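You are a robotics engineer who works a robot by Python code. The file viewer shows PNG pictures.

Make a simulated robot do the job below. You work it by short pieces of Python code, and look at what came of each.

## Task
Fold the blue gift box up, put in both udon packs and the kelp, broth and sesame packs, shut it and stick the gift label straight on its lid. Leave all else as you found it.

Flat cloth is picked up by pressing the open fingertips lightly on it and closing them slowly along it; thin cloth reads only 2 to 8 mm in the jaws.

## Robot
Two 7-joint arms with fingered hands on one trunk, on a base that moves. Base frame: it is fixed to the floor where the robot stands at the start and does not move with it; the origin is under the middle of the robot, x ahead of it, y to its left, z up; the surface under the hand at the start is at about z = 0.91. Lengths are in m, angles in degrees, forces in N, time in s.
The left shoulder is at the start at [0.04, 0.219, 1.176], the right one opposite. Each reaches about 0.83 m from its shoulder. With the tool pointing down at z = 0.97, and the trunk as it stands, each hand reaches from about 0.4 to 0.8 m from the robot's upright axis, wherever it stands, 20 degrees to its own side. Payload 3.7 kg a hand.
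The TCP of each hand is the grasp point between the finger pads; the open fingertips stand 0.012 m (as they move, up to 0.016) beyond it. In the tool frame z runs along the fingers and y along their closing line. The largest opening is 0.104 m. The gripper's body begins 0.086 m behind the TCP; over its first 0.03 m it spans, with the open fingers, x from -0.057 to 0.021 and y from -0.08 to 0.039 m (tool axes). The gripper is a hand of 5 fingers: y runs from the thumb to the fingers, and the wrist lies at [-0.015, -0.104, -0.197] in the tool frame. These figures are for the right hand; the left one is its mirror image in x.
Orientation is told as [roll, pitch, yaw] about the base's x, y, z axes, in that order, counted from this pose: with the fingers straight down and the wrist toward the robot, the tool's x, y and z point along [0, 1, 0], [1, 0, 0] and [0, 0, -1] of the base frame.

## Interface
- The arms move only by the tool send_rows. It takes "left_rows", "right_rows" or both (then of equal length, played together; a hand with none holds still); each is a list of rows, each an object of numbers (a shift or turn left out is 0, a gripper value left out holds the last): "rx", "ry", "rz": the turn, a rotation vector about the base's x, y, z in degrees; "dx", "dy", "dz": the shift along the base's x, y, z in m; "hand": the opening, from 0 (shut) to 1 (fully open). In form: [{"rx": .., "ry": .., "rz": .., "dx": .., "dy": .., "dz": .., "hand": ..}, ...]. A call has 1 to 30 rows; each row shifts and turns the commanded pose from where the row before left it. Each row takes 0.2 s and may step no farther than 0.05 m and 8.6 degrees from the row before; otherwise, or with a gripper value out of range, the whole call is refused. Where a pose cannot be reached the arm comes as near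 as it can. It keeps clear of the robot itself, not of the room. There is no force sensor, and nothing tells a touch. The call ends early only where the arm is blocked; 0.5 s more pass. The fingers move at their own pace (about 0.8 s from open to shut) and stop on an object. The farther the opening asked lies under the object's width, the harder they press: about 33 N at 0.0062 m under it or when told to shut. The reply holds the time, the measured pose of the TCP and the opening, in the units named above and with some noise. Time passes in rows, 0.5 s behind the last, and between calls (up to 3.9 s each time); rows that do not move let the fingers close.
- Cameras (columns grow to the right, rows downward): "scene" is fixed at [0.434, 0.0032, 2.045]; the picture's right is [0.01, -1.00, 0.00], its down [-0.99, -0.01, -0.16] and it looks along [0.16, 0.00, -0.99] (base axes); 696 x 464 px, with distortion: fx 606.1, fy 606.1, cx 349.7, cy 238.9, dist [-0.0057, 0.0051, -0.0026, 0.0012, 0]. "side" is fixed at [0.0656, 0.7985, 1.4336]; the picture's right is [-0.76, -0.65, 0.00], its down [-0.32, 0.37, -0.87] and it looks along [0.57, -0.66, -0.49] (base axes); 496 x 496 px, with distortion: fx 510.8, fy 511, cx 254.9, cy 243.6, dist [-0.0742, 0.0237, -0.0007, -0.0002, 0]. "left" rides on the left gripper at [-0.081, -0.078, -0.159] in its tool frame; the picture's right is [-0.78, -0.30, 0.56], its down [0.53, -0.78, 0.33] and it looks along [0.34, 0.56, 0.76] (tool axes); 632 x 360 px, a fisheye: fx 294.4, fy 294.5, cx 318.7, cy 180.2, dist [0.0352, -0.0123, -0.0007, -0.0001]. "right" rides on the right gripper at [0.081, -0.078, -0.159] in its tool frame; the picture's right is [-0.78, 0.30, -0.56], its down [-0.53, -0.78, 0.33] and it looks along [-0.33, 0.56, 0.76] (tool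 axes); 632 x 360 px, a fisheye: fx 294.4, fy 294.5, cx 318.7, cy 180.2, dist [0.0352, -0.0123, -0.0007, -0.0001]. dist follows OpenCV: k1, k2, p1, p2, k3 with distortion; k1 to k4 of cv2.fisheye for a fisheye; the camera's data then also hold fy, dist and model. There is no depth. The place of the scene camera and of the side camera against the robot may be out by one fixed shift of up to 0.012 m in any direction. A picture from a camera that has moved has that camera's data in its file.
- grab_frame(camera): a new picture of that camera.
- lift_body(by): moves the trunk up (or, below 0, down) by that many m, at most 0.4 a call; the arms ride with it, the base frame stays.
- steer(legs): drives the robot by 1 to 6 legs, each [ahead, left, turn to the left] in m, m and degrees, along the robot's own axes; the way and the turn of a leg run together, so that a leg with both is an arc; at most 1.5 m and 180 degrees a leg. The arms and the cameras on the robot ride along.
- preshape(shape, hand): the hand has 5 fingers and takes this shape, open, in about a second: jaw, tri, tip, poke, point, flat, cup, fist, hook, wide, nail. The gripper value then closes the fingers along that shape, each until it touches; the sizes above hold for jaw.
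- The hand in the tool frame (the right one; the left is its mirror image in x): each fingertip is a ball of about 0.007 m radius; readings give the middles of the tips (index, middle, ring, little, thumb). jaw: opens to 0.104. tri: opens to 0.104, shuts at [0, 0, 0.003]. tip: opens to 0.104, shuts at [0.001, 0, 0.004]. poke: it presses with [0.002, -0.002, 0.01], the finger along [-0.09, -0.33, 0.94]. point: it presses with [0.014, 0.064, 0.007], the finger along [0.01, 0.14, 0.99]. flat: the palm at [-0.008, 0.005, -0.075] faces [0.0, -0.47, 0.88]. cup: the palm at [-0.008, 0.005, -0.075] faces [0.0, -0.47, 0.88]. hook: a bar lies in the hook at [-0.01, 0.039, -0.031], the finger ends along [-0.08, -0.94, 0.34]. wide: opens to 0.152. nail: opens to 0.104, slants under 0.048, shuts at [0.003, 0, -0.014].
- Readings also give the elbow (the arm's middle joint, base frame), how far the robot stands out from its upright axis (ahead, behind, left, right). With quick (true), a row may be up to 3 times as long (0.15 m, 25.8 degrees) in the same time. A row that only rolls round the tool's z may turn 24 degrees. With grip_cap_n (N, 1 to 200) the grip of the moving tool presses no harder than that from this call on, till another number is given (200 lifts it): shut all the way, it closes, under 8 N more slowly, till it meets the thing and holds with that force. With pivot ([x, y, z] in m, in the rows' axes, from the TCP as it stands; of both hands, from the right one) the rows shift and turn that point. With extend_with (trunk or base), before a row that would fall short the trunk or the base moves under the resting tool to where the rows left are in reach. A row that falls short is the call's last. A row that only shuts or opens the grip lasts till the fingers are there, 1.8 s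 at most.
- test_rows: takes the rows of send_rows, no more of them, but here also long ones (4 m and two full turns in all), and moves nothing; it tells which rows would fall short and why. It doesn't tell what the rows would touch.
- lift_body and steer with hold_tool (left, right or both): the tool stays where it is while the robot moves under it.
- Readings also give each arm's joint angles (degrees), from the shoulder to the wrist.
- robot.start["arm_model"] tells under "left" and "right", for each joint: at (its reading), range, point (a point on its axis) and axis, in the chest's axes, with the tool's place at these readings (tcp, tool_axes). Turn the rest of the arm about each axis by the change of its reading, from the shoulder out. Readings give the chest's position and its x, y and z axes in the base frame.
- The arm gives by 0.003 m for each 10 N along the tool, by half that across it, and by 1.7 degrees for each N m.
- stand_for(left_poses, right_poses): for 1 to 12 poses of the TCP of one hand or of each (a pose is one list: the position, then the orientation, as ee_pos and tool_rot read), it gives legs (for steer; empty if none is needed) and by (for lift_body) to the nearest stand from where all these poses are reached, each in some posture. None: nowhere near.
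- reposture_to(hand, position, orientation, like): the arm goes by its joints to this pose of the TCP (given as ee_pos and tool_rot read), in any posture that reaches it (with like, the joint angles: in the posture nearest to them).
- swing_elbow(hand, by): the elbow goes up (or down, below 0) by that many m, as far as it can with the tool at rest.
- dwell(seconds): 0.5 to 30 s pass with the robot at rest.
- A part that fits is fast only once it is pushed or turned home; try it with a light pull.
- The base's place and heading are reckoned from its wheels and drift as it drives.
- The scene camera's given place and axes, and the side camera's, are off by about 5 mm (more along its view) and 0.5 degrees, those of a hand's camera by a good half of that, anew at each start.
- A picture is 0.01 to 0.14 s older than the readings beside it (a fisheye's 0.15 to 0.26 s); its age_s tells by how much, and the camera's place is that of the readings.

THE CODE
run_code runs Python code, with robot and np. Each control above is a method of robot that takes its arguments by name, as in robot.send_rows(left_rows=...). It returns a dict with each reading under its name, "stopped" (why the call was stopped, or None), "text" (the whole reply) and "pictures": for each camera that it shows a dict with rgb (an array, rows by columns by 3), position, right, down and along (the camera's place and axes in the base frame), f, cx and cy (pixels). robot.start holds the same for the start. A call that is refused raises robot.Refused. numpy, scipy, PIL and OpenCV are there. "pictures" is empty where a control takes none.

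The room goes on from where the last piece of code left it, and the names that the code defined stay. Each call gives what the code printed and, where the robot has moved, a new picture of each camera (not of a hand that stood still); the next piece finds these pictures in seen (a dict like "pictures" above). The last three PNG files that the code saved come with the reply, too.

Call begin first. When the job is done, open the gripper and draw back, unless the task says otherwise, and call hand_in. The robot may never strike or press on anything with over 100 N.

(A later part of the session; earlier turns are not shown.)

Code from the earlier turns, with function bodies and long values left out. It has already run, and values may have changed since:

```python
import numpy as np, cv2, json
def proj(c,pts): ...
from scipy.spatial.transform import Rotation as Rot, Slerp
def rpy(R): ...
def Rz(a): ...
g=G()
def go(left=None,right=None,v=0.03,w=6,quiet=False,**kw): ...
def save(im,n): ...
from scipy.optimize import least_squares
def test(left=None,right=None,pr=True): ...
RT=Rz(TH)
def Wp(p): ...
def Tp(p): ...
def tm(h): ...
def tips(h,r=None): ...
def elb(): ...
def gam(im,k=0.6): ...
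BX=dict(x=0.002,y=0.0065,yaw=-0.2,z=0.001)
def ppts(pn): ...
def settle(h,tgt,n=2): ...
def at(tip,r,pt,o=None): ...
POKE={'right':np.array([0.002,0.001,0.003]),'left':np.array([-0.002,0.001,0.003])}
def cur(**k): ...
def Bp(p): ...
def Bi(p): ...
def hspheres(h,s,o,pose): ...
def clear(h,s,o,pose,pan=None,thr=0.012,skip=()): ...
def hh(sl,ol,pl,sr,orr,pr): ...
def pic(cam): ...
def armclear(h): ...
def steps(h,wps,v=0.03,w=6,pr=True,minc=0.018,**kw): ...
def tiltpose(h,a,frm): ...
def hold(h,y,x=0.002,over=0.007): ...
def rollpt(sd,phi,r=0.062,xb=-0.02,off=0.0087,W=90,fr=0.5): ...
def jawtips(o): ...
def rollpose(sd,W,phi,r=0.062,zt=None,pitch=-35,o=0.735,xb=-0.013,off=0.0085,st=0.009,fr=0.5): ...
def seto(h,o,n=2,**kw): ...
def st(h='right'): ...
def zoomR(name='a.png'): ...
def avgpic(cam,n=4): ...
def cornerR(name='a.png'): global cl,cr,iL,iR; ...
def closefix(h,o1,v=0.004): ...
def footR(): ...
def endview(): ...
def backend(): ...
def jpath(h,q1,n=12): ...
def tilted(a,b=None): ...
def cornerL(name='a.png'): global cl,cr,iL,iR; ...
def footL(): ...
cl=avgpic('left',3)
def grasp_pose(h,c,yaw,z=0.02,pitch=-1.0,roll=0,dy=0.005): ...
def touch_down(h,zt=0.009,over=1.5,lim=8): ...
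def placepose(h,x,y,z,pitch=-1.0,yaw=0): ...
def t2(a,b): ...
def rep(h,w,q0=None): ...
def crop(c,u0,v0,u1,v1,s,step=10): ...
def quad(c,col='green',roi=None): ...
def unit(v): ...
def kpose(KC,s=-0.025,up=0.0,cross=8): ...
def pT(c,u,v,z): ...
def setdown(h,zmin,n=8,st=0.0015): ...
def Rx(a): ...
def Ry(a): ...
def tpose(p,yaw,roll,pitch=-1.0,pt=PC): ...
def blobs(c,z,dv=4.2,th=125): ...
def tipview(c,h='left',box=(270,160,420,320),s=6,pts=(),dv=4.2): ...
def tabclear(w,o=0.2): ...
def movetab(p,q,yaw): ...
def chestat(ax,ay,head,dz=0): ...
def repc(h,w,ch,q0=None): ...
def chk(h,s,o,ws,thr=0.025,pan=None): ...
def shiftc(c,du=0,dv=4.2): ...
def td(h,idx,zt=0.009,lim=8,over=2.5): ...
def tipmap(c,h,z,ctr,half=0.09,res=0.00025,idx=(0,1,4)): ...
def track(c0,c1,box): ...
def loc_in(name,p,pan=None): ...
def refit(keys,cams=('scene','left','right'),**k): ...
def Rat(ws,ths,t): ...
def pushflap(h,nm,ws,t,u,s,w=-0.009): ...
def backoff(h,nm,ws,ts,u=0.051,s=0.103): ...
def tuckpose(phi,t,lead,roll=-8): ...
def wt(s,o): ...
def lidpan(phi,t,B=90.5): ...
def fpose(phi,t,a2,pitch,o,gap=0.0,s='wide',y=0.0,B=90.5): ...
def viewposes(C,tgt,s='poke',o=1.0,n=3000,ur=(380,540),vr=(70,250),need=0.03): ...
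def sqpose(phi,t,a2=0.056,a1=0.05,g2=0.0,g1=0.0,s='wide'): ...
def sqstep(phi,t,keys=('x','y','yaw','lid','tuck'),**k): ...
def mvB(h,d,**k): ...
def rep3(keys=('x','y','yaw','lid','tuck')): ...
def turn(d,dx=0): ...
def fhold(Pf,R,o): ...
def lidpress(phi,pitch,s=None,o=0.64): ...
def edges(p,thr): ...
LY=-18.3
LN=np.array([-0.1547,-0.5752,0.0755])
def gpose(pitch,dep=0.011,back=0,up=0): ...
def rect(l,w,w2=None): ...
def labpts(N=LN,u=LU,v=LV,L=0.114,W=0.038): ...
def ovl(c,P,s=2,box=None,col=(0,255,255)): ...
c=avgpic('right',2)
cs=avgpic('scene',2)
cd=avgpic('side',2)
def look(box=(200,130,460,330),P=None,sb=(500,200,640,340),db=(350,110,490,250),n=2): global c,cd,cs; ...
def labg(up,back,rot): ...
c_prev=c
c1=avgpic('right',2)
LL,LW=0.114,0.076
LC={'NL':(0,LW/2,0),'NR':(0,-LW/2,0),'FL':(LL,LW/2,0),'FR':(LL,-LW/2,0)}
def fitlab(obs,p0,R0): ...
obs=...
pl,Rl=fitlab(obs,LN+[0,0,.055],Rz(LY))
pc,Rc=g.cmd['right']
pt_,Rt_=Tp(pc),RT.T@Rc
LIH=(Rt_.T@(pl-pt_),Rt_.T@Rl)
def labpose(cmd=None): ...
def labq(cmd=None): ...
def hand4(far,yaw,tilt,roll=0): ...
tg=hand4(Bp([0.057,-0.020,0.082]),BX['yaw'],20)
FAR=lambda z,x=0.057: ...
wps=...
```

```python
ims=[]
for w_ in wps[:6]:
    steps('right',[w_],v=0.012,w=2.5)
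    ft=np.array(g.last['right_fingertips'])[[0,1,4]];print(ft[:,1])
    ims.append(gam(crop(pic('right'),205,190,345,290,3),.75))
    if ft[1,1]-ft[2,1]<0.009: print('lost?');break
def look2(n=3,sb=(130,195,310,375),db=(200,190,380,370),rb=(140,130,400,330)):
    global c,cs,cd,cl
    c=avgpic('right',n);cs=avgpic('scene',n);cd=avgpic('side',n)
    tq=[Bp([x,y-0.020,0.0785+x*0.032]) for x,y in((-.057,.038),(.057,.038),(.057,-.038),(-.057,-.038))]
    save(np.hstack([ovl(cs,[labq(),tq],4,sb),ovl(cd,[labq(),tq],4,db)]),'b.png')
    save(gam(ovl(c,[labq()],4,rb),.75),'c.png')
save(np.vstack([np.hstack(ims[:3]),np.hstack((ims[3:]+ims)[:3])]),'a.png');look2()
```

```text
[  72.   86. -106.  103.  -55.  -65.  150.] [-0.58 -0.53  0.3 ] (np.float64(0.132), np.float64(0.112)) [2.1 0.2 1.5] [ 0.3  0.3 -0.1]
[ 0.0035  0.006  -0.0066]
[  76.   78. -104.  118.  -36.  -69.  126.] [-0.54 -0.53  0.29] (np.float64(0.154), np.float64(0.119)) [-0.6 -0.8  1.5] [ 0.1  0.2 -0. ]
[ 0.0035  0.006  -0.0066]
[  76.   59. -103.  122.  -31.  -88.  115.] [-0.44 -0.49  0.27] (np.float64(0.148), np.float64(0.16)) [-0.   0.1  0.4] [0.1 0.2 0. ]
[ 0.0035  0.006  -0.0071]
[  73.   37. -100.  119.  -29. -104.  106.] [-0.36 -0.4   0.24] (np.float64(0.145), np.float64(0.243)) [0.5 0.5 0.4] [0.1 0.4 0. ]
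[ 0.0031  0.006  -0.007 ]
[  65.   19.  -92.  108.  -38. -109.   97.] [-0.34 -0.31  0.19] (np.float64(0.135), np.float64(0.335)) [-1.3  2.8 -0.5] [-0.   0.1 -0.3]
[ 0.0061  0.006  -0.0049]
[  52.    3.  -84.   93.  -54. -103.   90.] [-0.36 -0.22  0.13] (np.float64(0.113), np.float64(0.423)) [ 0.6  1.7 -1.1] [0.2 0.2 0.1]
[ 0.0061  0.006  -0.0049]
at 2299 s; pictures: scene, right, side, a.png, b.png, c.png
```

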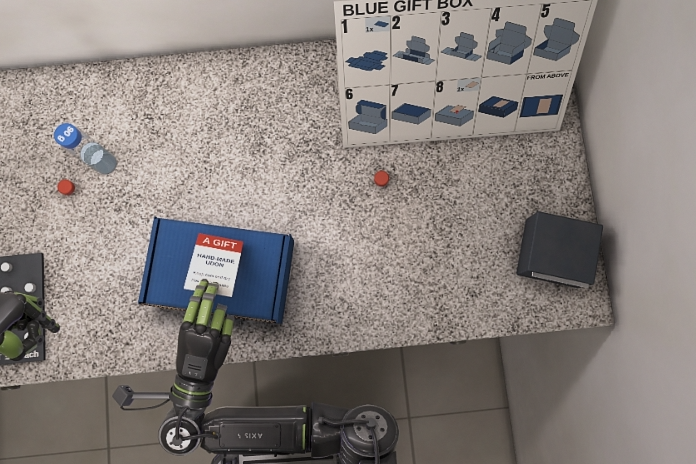

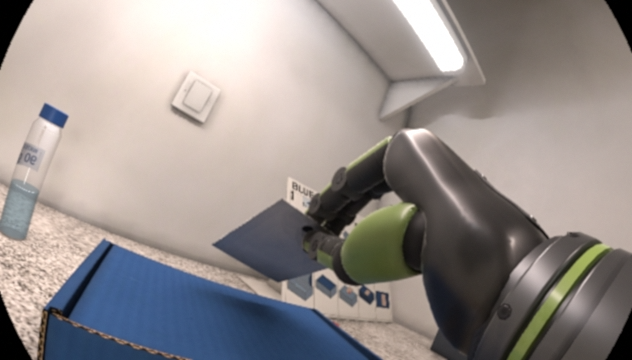

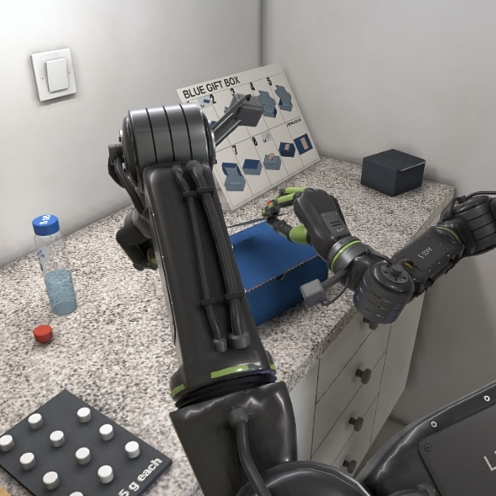

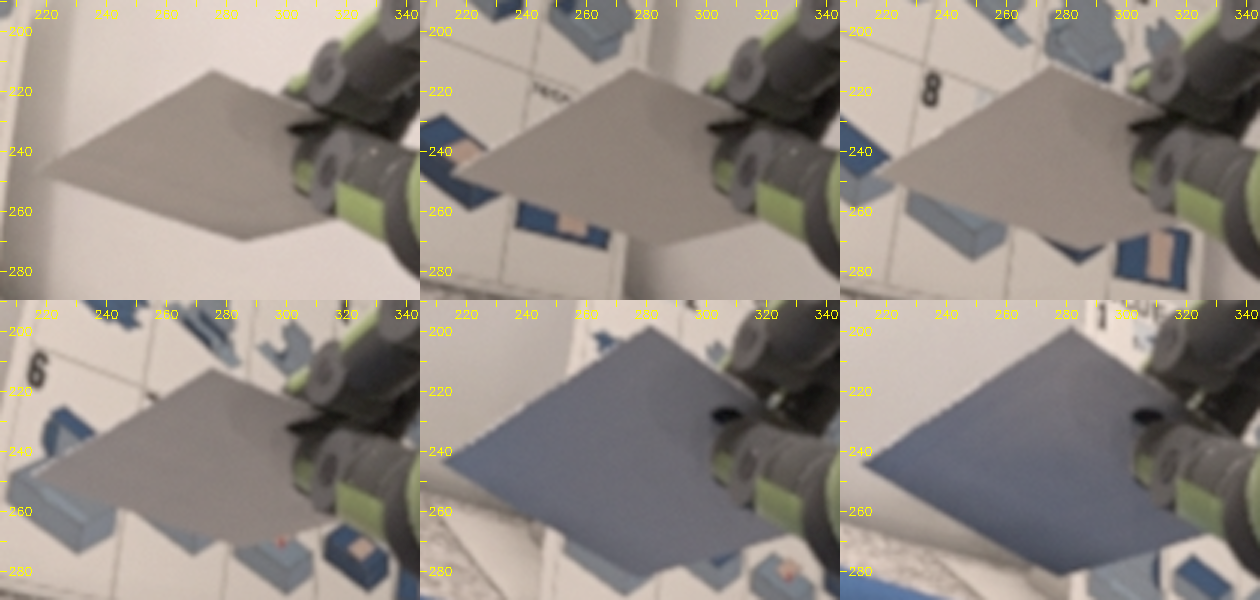

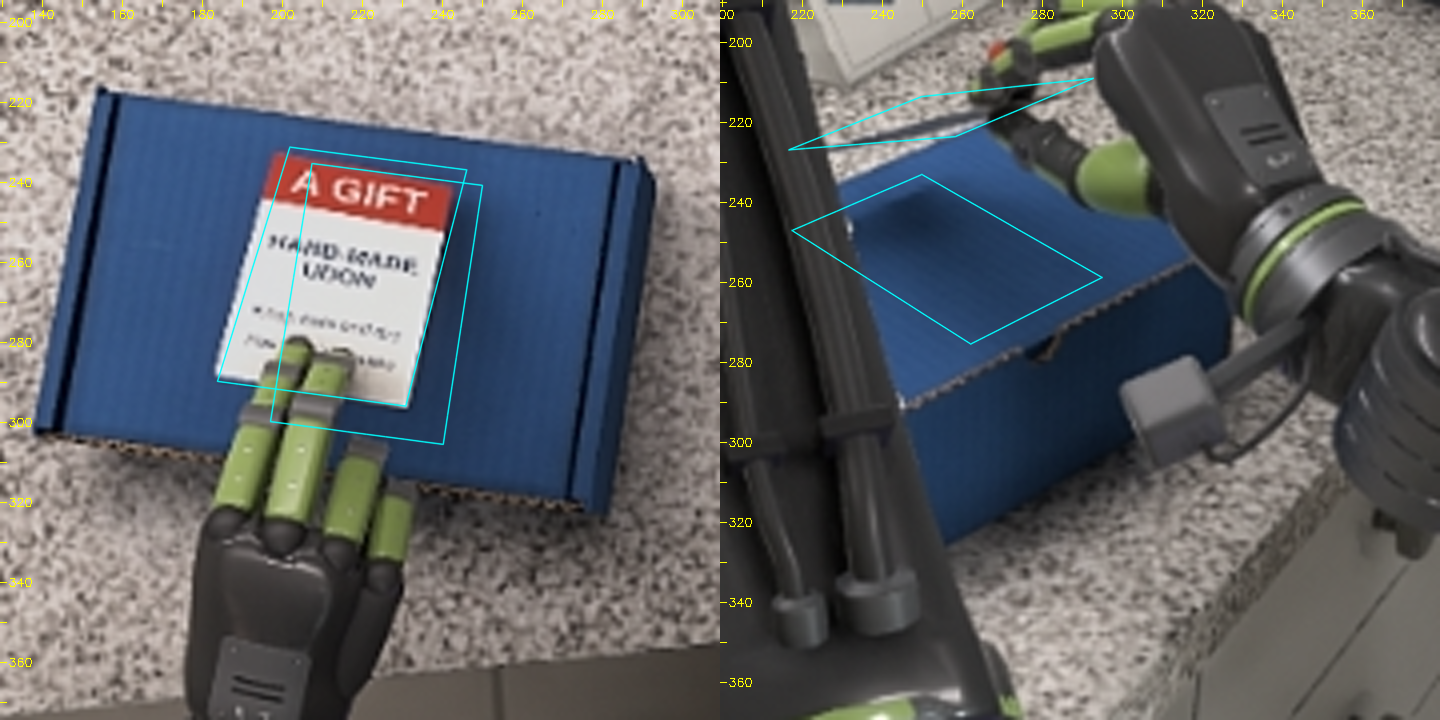

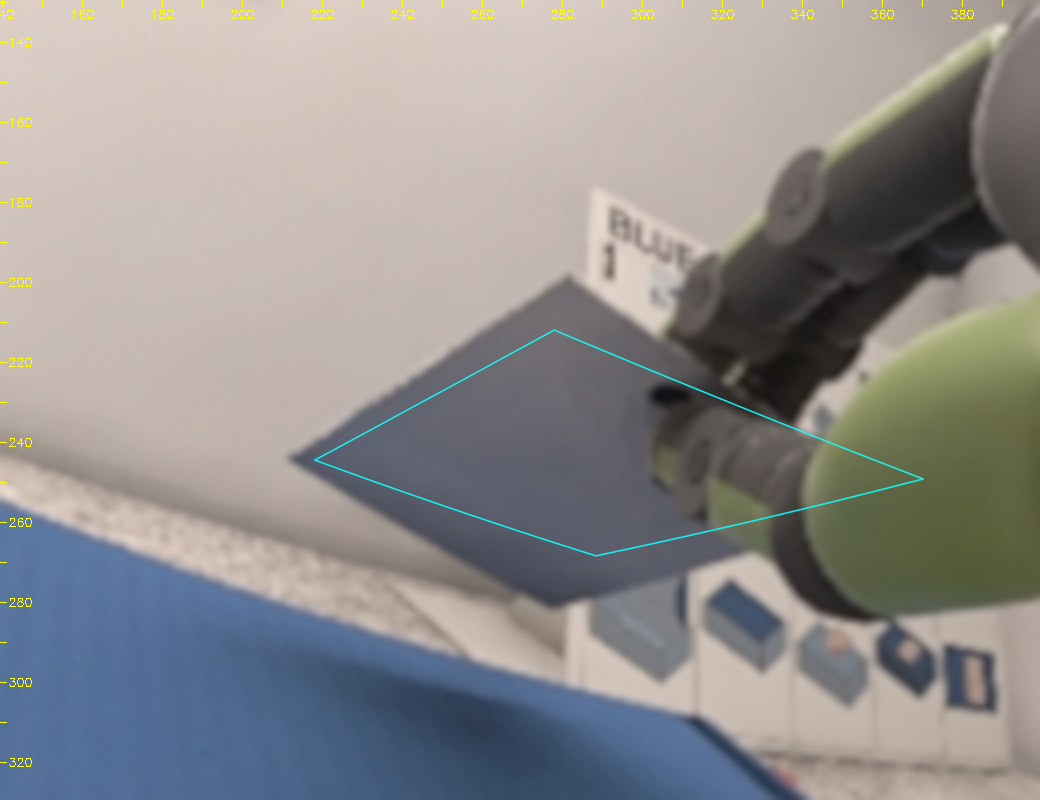

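```python
def avgpic2(cam,n=4):
    L=[pic(cam) for i in range(n)];c=dict(L[-1]);c['rgb']=np.mean([x['rgb'].astype(float) for x in L],0).round().astype(np.uint8)
    c['position']=np.mean([x['position'] for x in L],0)
    R=Rot.from_matrix([np.array([x['right'],x['down'],x['along']]) for x in L]).mean().as_matrix();c['right'],c['down'],c['along']=R
    return c
c=avgpic2('right',4)
print(np.array(g.last['right_fingertips'])[[0,1,4]])
obs=[(c,'NL',281.5,197.7,1),(c,'FL',211,244,1),(c,'FR',278,281.7,1),(cs,'FL',198,232,1),(cs,'FR',243,239.5,1),(cs,'NL',183,288.5,1),(cs,'NR',231,296.3,1)]
def setlih(obs):
    global LIH
    pl,Rl=fitlab(obs,*labpose())
    print('near',Bi(pl).round(4),'far',Bi(pl+Rl@[LL,0,0]).round(4),'roll,tilt,yaw(box)',Rot.from_matrix(Rz(-BX['yaw'])@Rl).as_euler('xyz',degrees=True).round(1))
    pc,Rc=g.cmd['right'];pt_,Rt_=Tp(pc),RT.T@Rc
    LIH=(Rt_.T@(pl-pt_),Rt_.T@Rl);print('in hand',LIH[0].round(4),LIH[1].round(3).tolist())
setlih(obs)
save(gam(ovl(c,[labq(),ppts(cur()['lid'])],2),.75),'a.png')
save(ovl(cs,[labq(),ppts(cur()['lid'])],6,(130,200,310,340)),'b.png')
print(Bi(ppts(cur()['lid'])) if False else [Bi(p).round(4) for p in ppts(cur()['lid'])])
```

```text
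[[ 0.0069  0.0061  0.0046]
 [-0.0097  0.006   0.0035]
 [ 0.0005 -0.0049  0.0028]]
res [ 0.2  0.4  0.2 -0.1 -0.1 -0.3 -0.   0.2 -0.4  1.1 -0.3 -1.  -0.2 -0.4]
near [-0.0455 -0.0194  0.1681] far [ 0.0535 -0.0125  0.1119] roll,tilt,yaw(box) [11.8 29.5  4. ]
in hand [ 0.002   0.0009 -0.0077] [[0.068, 0.998, -0.001], [-0.16, 0.012, 0.987], [0.985, -0.067, 0.161]]
[array([ 0.0763, -0.11  ,  0.0796]), array([-0.0725, -0.11  ,  0.0731]), array([-0.0725,  0.11  ,  0.0731]), array([0.0763, 0.11  , 0.0796])]
at 2299 s; pictures: a.png, b.png
```

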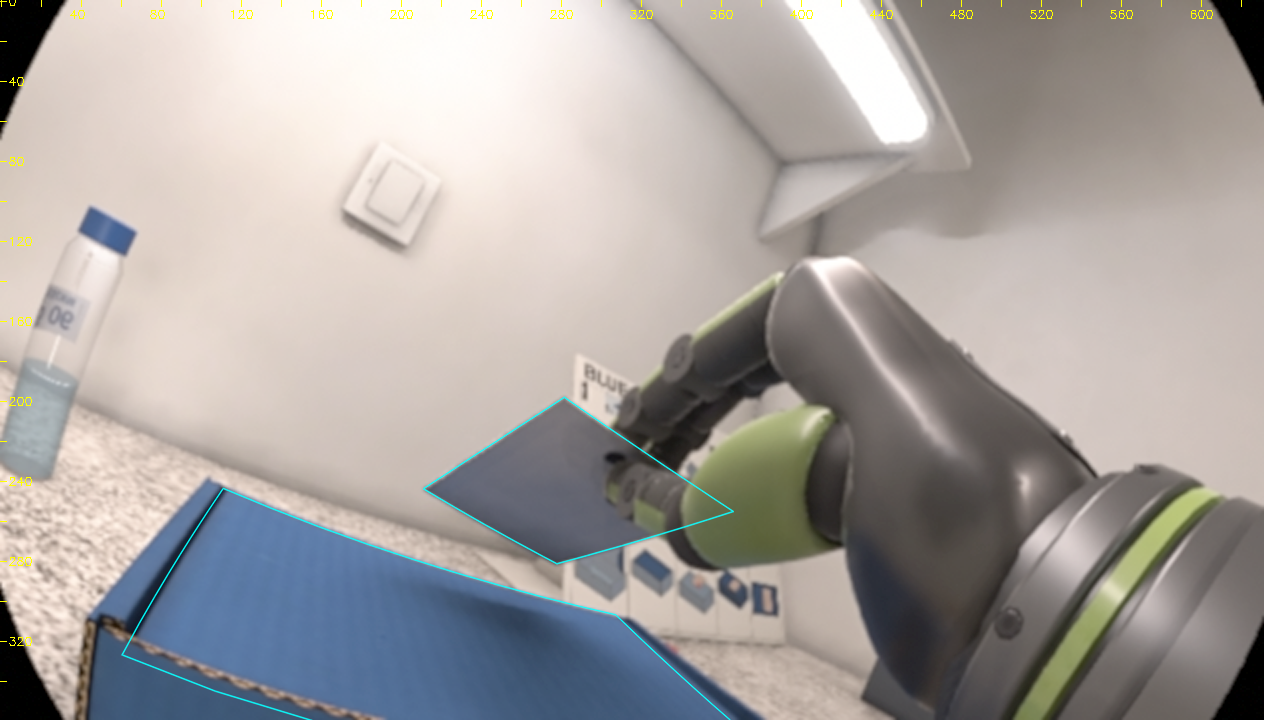

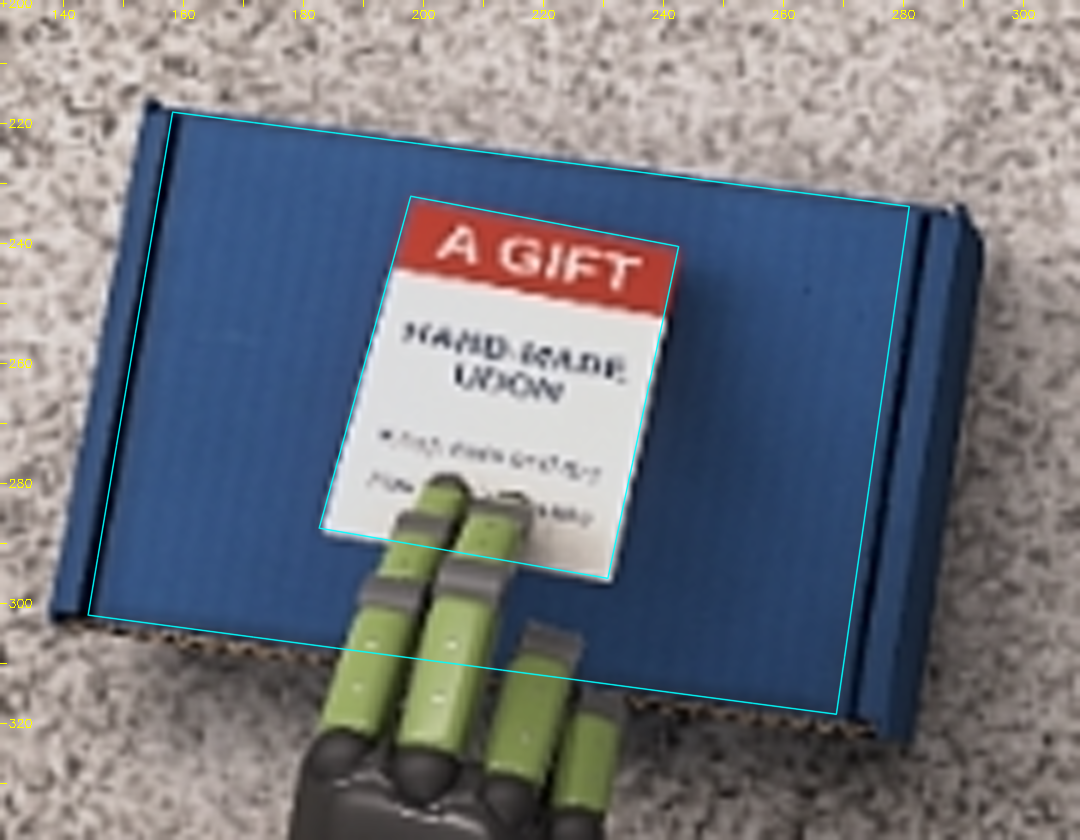

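```python
tg=hand4(FAR(0.0805),BX['yaw'],17)
print(Tp(tg[0]),rpy(RT.T@tg[1]),clear('right','tri',0,tg,cur(),0.025),repc('right',tg,None))
for rot in([0,-5,-50],[0,-10,-70],[0,0,-80],[0,10,-60],[0,0,-30]):
    wl=at(POKE['left'],rot,Bp([0.048,-0.02,0.0835]))
    P1,R1,N1=hspheres('left','poke',1,wl);P2,R2,N2=hspheres('right','tri',0,tg)
    D=np.linalg.norm(P1[:,None]-P2[None],axis=2)-R1[:,None]-R2[None];i,j=np.unravel_index(D.argmin(),D.shape)
    print(rot,repc('left',wl,None),'hh',D.min().round(3),N1[i],N2[j],clear('left','poke',1,wl,cur(),0.03))
print(POKE)
```

```text
[-0.0963  0.005   0.1119] [ -8.8563 -82.1885  -8.2654] {'F': 'th2:7 th3:12 th1:14', 'lid': 'th2:11 th3:13 th1:19', 'tuck': 'th2:11 th3:14 th1:19'} (array([  50.,    4.,  -95.,   79.,  -67., -102.,   97.]), 0.0, 'E', array([-0.366, -0.225,  0.114]), 'W', array([-0.301,  0.051,  0.035]), {})
[0, -5, -50] (array([ 67.,  13., -54.,  64.,  62., -64.,  -9.]), 0.0, 'E', array([-0.297,  0.267,  0.208]), 'W', array([-0.071,  0.091,  0.274]), {}) hh 0.038 th1 idx3 {'B': 'idx3:20 idx2:23', 'lid': 'idx3:-3 idx2:11 th3:25'}
[0, -10, -70] (array([ 68.,  11., -48.,  52.,  79., -66., -43.]), 0.0, 'E', array([-0.294,  0.255,  0.212]), 'W', array([-0.037,  0.122,  0.262]), {}) hh 0.052 th2 idx3 {'B': 'idx3:20 idx2:25', 'lid': 'idx3:-3 idx2:11 th3:22'}
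[0, 0, -80] (array([ 77.,   1., -51.,  30.,  80., -76., -58.]), 0.0001, 'E', array([-0.279,  0.2  ,  0.262]), 'W', array([-0.007,  0.093,  0.284]), {}) hh 0.059 th2 idx3 {'B': 'idx3:20 idx2:24', 'lid': 'idx3:-3 idx2:11 th3:27'}
[0, 10, -60] (array([ 78.,   0., -57.,  37.,  68., -75., -28.]), 0.0, 'E', array([-0.279,  0.197,  0.264]), 'W', array([-0.025,  0.054,  0.299]), {}) hh 0.053 th2 idx3 {'B': 'idx3:20 idx2:21 mid2:25', 'lid': 'idx3:-3 idx2:9 mid2:25'}
[0, 0, -30] (array([ 69.,  11., -58.,  67.,  48., -70.,  19.]), 0.0, 'E', array([-0.292,  0.254,  0.217]), 'W', array([-0.088,  0.053,  0.284]), {}) hh 0.033 th1 idx3 {'B': 'idx3:20 idx2:21', 'lid': 'idx3:-3 idx2:10 th3:27'}
{'right': array([0.002, 0.001, 0.003]), 'left': array([-0.002,  0.001,  0.003])}
at 2299 s; pictures: none, as the robot has not moved
```

```python
LROT=[0,-10,-70]
wl=[at(POKE['left'],[-10,-3,-40],[-0.06,0.17,0.19]),at(POKE['left'],LROT,Bp([0.048,0.05,0.15]))]
chk('left','poke',1,wl,pan=cur(),thr=0.04)
wr=[hand4(FAR(0.105),BX['yaw'],22),hand4(FAR(0.090),BX['yaw'],18)]
print([hh('poke',1,a,'tri',0,b) for a,b in zip(wl,wr)])
assert 'every row' in test(left=wl,right=wr,pr=False)
go(left=wl,right=wr,v=0.015,w=2.5)
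print(np.array(g.last['right_fingertips'])[[0,1,4]],np.round(g.last['right_joint angles']),armclear('right'))
def look3(n=2):
    global c,cs,cl
    c=avgpic2('right',n);cs=avgpic('scene',n);cl=shiftc(avgpic2('left',n))
    tq=[Bp([x,y-0.020,0.0778+x*0.04]) for x,y in((-.057,.038),(.057,.038),(.057,-.038),(-.057,-.038))]
    save(ovl(cs,[labq()],8,(170,215,270,320)),'a.png')
    save(gam(ovl(c,[labq()],5,(170,170,370,320)),.75),'b.png')
    save(gam(ovl(cl,[labq(),ppts(cur()['lid'])],2),.75),'c.png')
look3()
```

```text
(array([ 67.,  38., -39.,  83.,  78., -83.,  -2.]), 0.0, 'E', array([-0.342,  0.401,  0.233]), 'W', array([-0.115,  0.284,  0.379]), {})
(array([ 74.,  15., -43.,  49.,  82., -76., -46.]), 0.0, 'E', array([-0.287,  0.283,  0.248]), 'W', array([-0.021,  0.19 ,  0.329]), {})
{}
every row is in reach
left fingertips at the last pose, as now bent (base frame): [[0.61, 0.3, 1.059], [0.615, 0.315, 1.108], [0.627, 0.327, 1.115], [0.636, 0.334, 1.121], [0.602, 0.308, 1.102]]
[(146, 'idx3', 'idx1'), (97, 'idx3', 'idx3')]
left pos [0.6117 0.3018 1.0626] rot [-0.2, -10.0, -63.5] err mm [ 1.5  0.5 -0.2] [-0.1  0.2 -0. ] w 0.0
right pos [0.509  0.2382 1.0318] rot [-7.8, -81.0, -2.7] err mm [ 0.1  0.1 -1.4] [0.1 0.2 0.1] w 0.0002
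[[ 0.0069  0.0061  0.0046]
 [-0.0097  0.006   0.0035]
 [-0.0003 -0.0046  0.0035]] [ 48.   4. -91.  83. -69. -99.  93.] (np.float64(0.049), np.float64(0.416))
at 2305 s; pictures: scene, right, left, side, a.png, b.png, c.png
```

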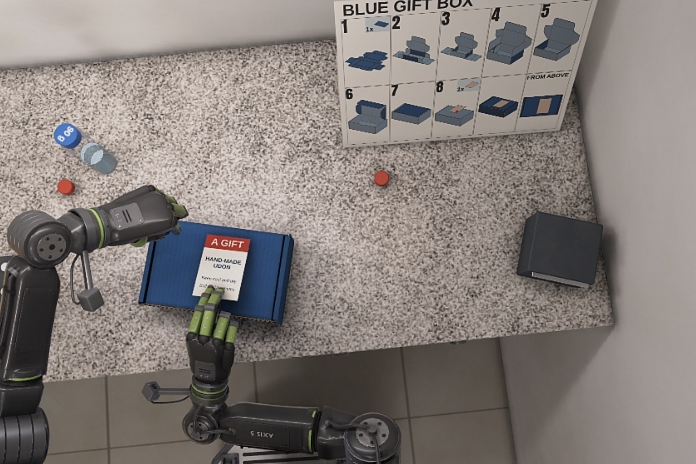

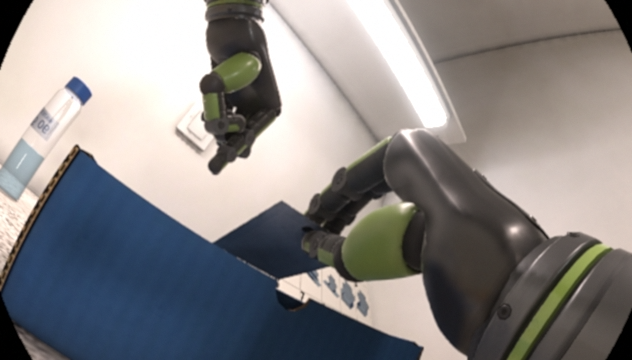

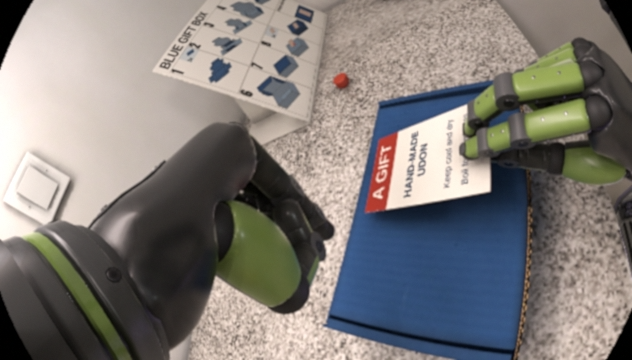

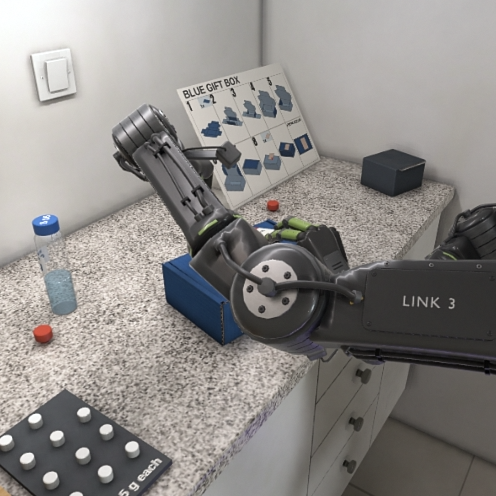

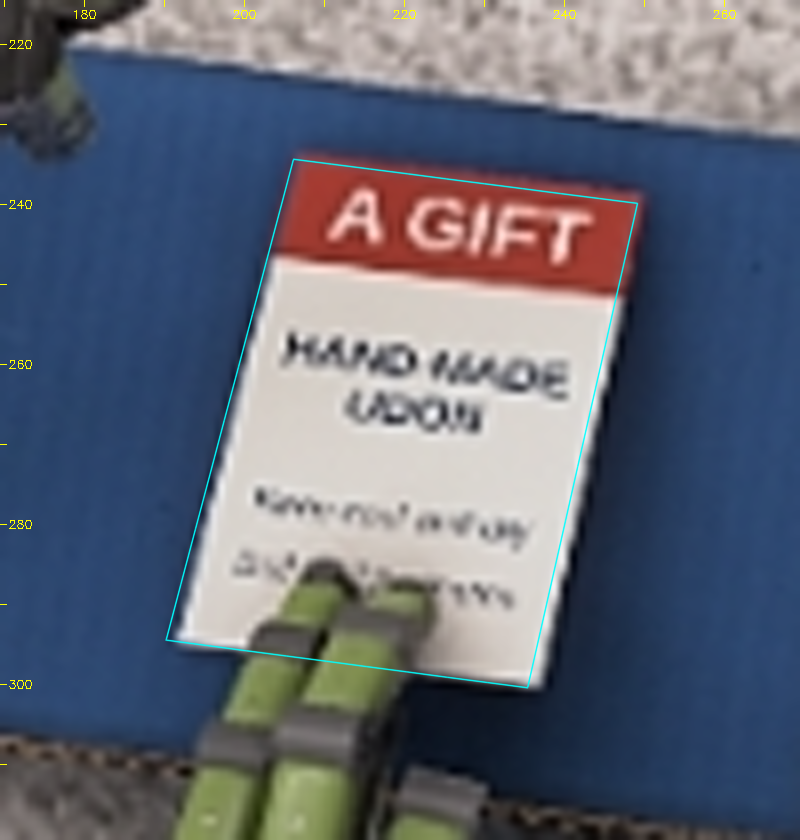

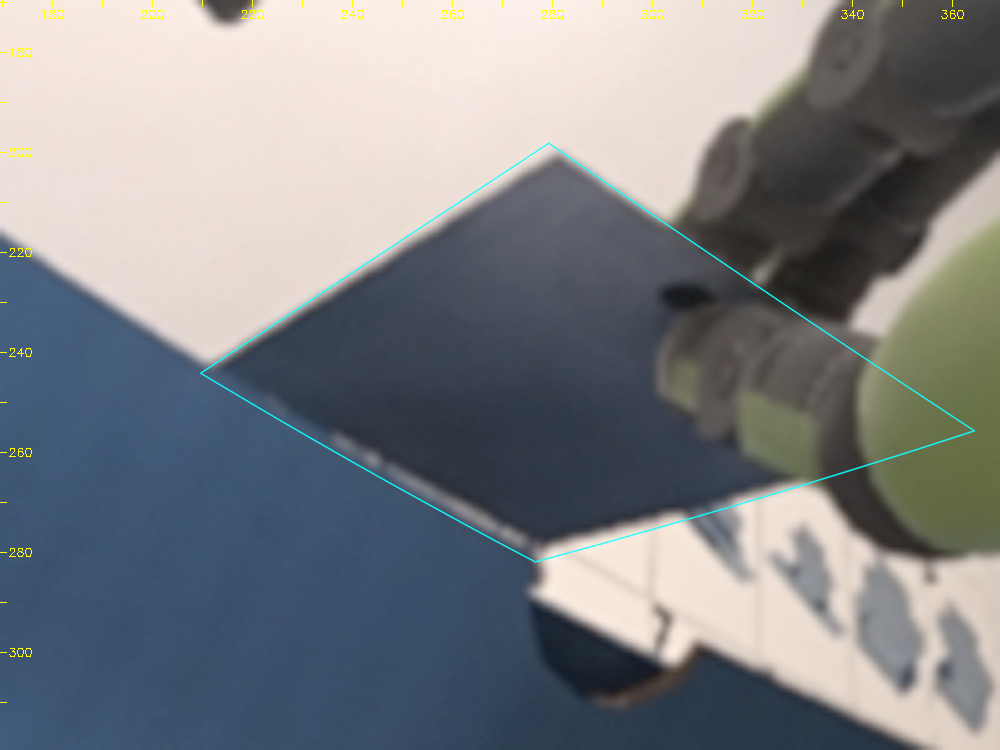

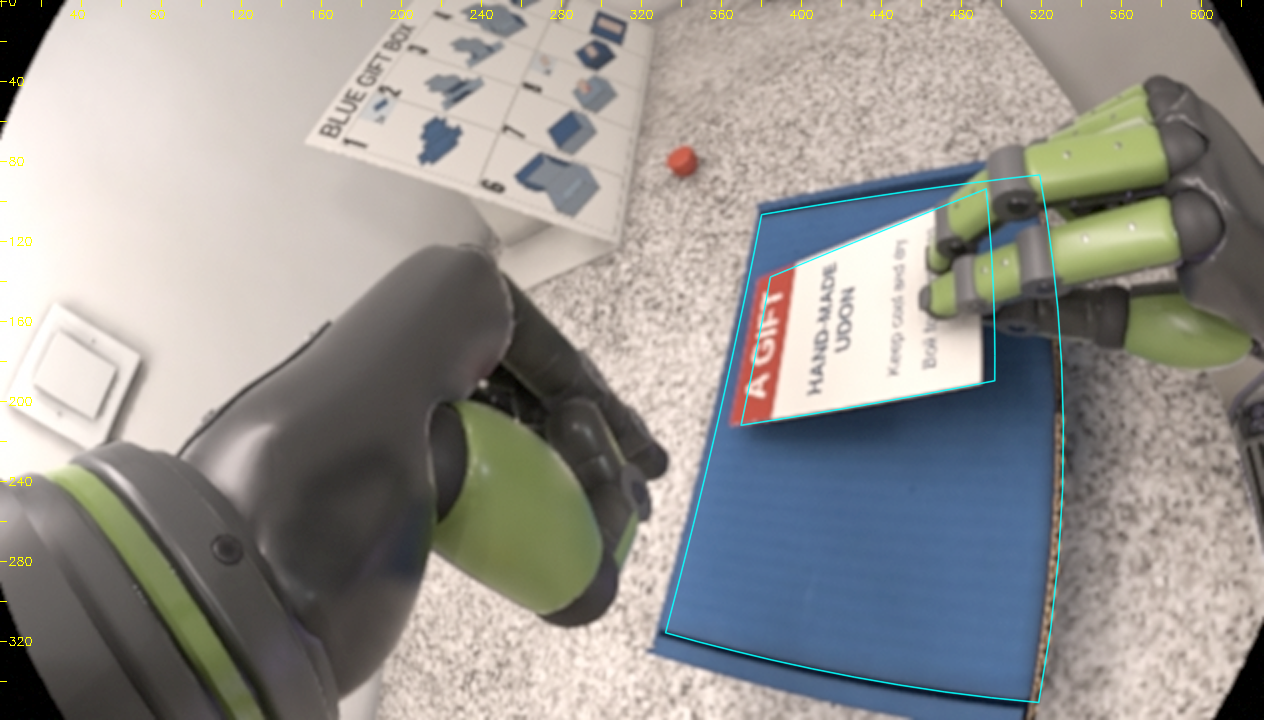

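```python
obs=[(c,'NL',281.3,199.5,1),(c,'FL',211.5,243.3,1),(c,'FR',277.3,279.3,1),(cs,'FL',206.5,233.3,1),(cs,'FR',249.7,238.3,1),(cs,'NL',191.3,294.3,1),(cs,'NR',237,300.3,1)]
setlih(obs)
def edgefit(c,P0,P1,z,sign=1,n=40,half=4,ch=0):
    # measure an edge between T points P0,P1 (on plane z) ; returns box-frame points
    im=c['rgb'].astype(np.float32)[...,ch];out=[]
    a,b=proj(c,[Wp(P0),Wp(P1)]);t=(b-a)/np.linalg.norm(b-a);nrm=np.array([-t[1],t[0]]);s=np.arange(-half,half+.01,.25)
    for f in np.linspace(0,1,n):
        P=np.array(P0)+(np.array(P1)-P0)*f;m=proj(c,Wp(P))[0];uv=(m+s[:,None]*nrm).astype(np.float32)
        pr=cv2.remap(im,uv[None,:,0],uv[None,:,1],cv2.INTER_LINEAR)[0];d=np.abs(np.gradient(pr));k=d.argmax();sl=slice(max(0,k-4),k+5)
        e=(s[sl]*d[sl]).sum()/d[sl].sum();q=m+e*nrm;out.append(Bi(pT(c,q[0],q[1],P[2])))
    return np.array(out)
cb=dict(cs);rg=cs['rgb'].astype(float);cb['rgb']=np.clip(128+(rg[...,2:3]-rg[...,0:1])/(rg.sum(2,keepdims=True)+1)*300,0,255).repeat(3,2)
E=edgefit(cb,Bp([0.077,0.05,0.081]),Bp([0.077,-0.105,0.081]),0);k=np.polyfit(E[:,1],E[:,0],1);print('back edge',k[1],'yaw',-np.degrees(k[0]))
go(right=hand4(FAR(0.083,0.058),BX['yaw'],17),left=at(POKE['left'],LROT,Bp([0.05,0.03,0.125])),v=0.006,w=2)
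print(np.array(g.last['right_fingertips'])[[0,1,4]],armclear('right'))
look3()
```

```text
res [ 0.   0.2 -0.2 -0.4  0.3  0.2  0.1  0.3 -0.   0.3  0.1 -0.1 -0.4 -0.7]
near [-0.0503 -0.0219  0.1259] far [ 0.0587 -0.021   0.0923] roll,tilt,yaw(box) [-0.7 17.1  0.5]
in hand [ 0.0002  0.0018 -0.0065] [[0.075, 0.997, 0.013], [-0.145, -0.002, 0.989], [0.987, -0.076, 0.145]]
back edge 0.07647547768528394 yaw -0.1773545323124745
left pos [0.613  0.2814 1.0366] rot [0.1, -10.2, -63.6] err mm [ 3.2  0.2 -1.2] [-0.1 -0.2 -0.1] w 0.0
right pos [0.5092 0.2401 1.0236] rot [-4.8, -81.2, -6.3] err mm [ 0.8  0.1 -0. ] [-0.1  0.2  0.2] w 0.0002
[[ 0.0069  0.0061  0.0046]
 [-0.0097  0.006   0.0035]
 [-0.0003 -0.0046  0.0035]] (np.float64(0.044), np.float64(0.423))
at 2307 s; pictures: scene, right, left, side, a.png, b.png, c.png
```

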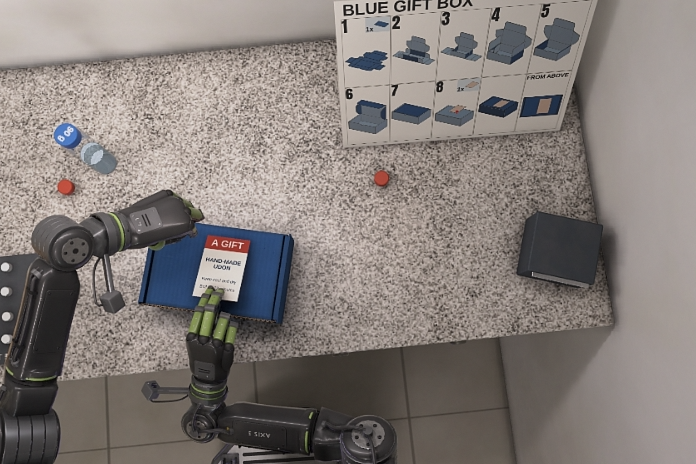

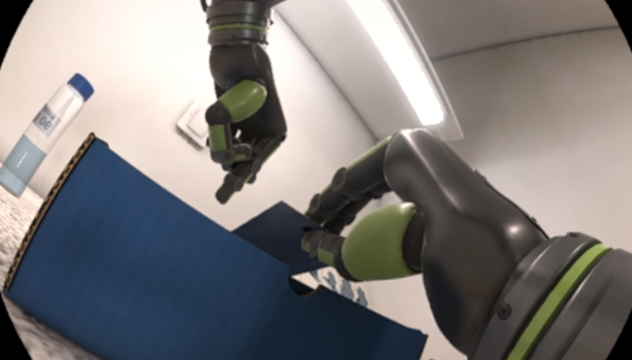

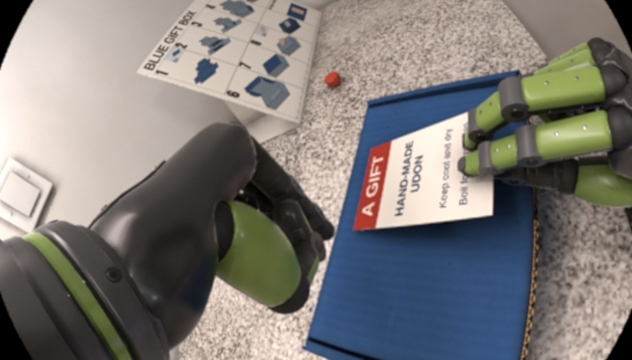

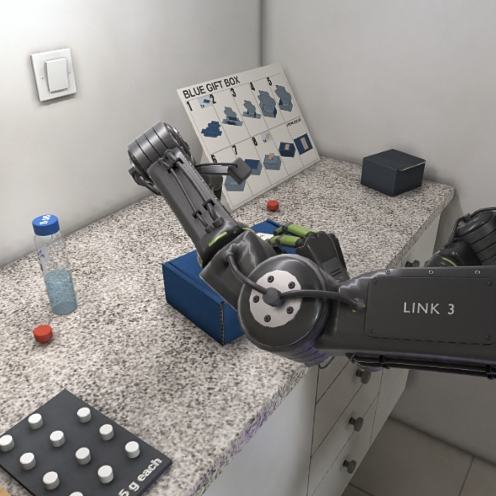

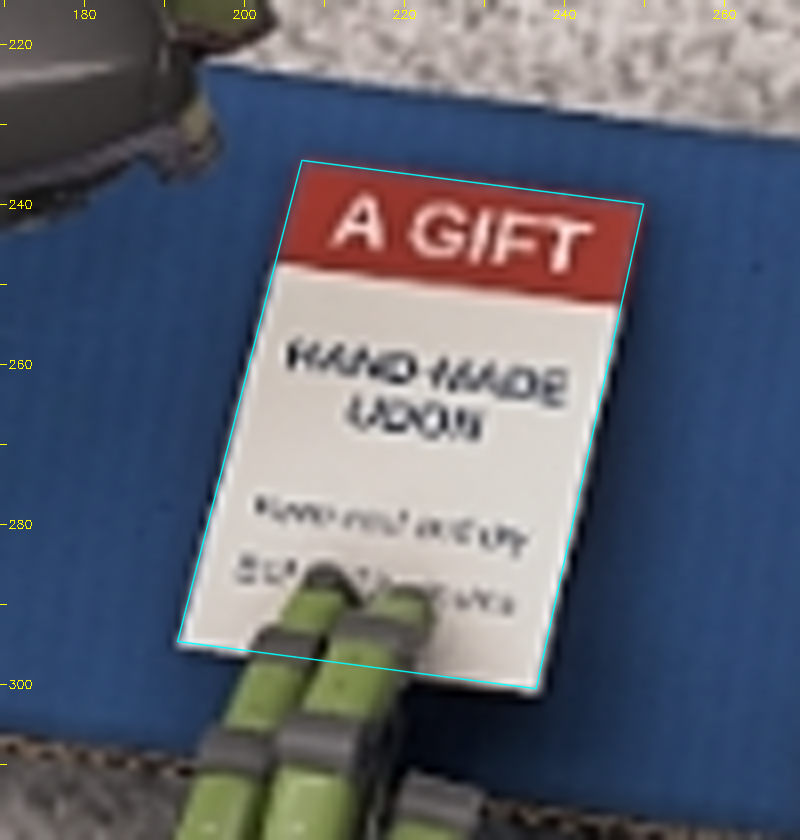

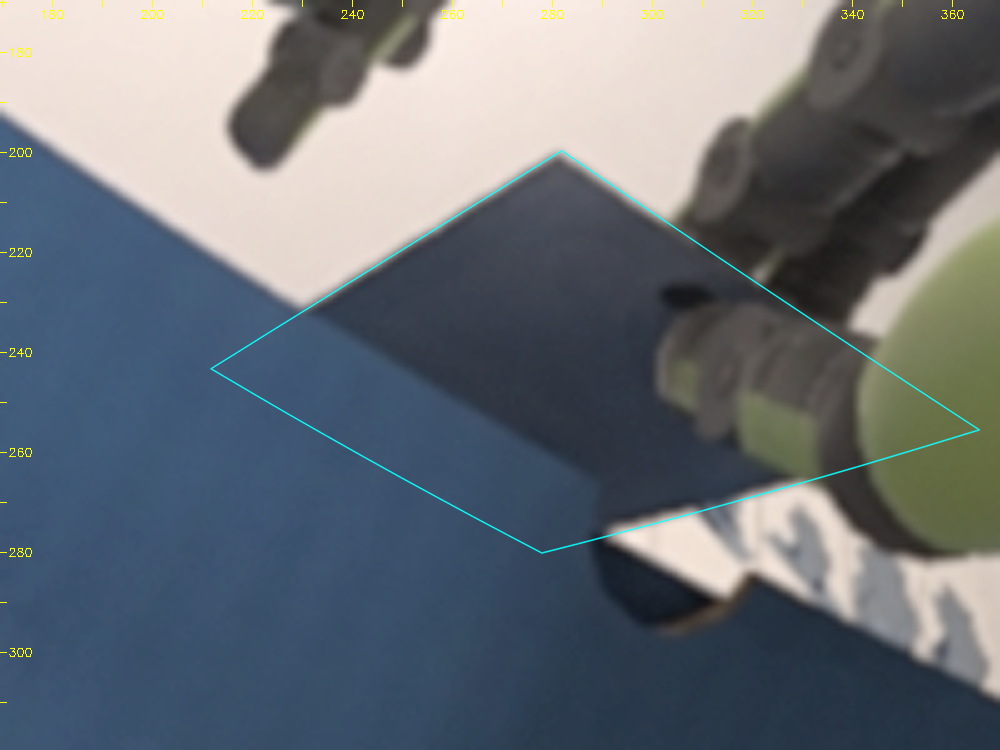

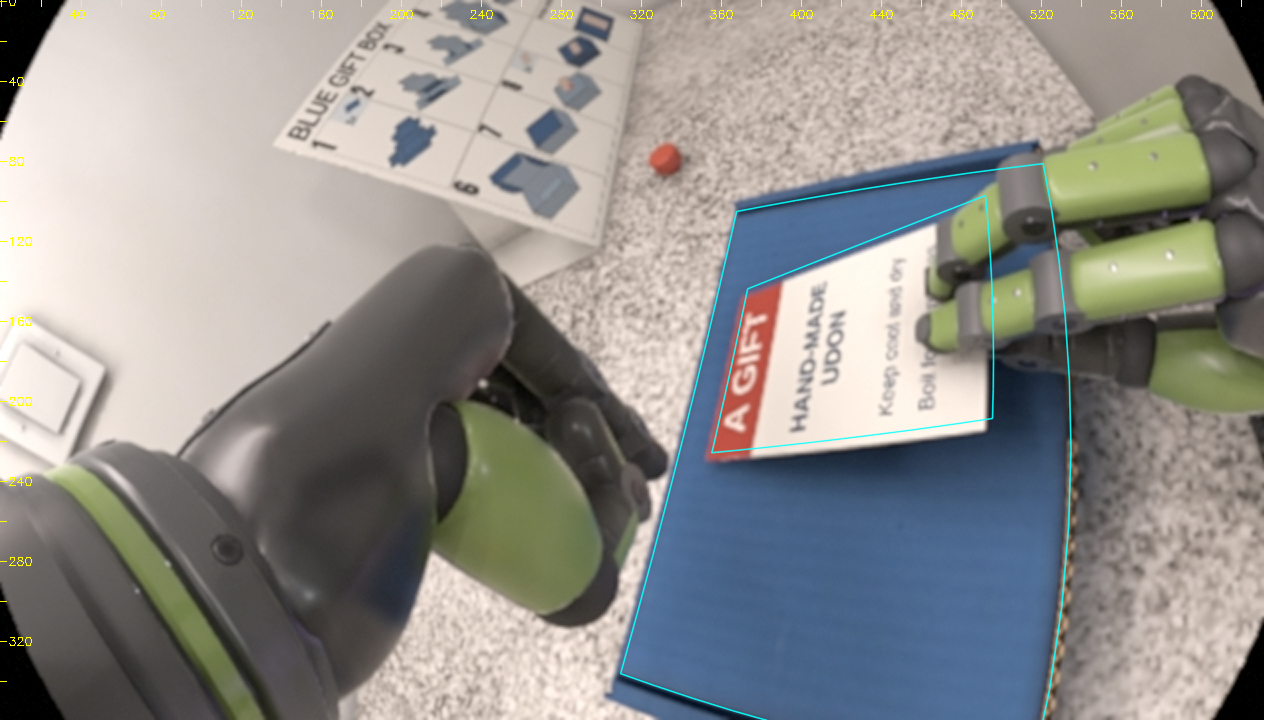

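```python
wl=at(POKE['left'],LROT,Bp([0.050,-0.020,0.098]))
go(left=[at(POKE['left'],LROT,Bp([0.050,-0.015,0.112])),wl],right=[hand4(FAR(0.0805,0.058),BX['yaw'],16.5),hand4(FAR(0.078,0.058),BX['yaw'],16.5)],v=0.007,w=2)
settle('left',wl)
print(np.array(g.last['right_fingertips'])[[0,1,4]],armclear('right'),Bi(tips('left')[0]),Bi(tips('right')[4]))
look3()
```

```text
left pos [0.607 0.232 1.008] rot [0.0, -10.2, -63.6] err mm [ 3.2  0.4 -2.8] [-0.2 -0.1 -0.1] w 0.0
right pos [0.508  0.2402 1.0175] rot [-4.5, -81.9, -6.5] err mm [-0.1  0.2 -0.2] [-0.1 -0.   0.3] w 0.0002
[[ 0.0069  0.0061  0.0046]
 [-0.0097  0.006   0.0035]
 [-0.0003 -0.0046  0.0035]] (np.float64(0.042), np.float64(0.424)) [ 0.0497 -0.0196  0.0995] [-0.0424 -0.0212  0.1026]
at 2310 s; pictures: scene, right, left, side, a.png, b.png, c.png
```

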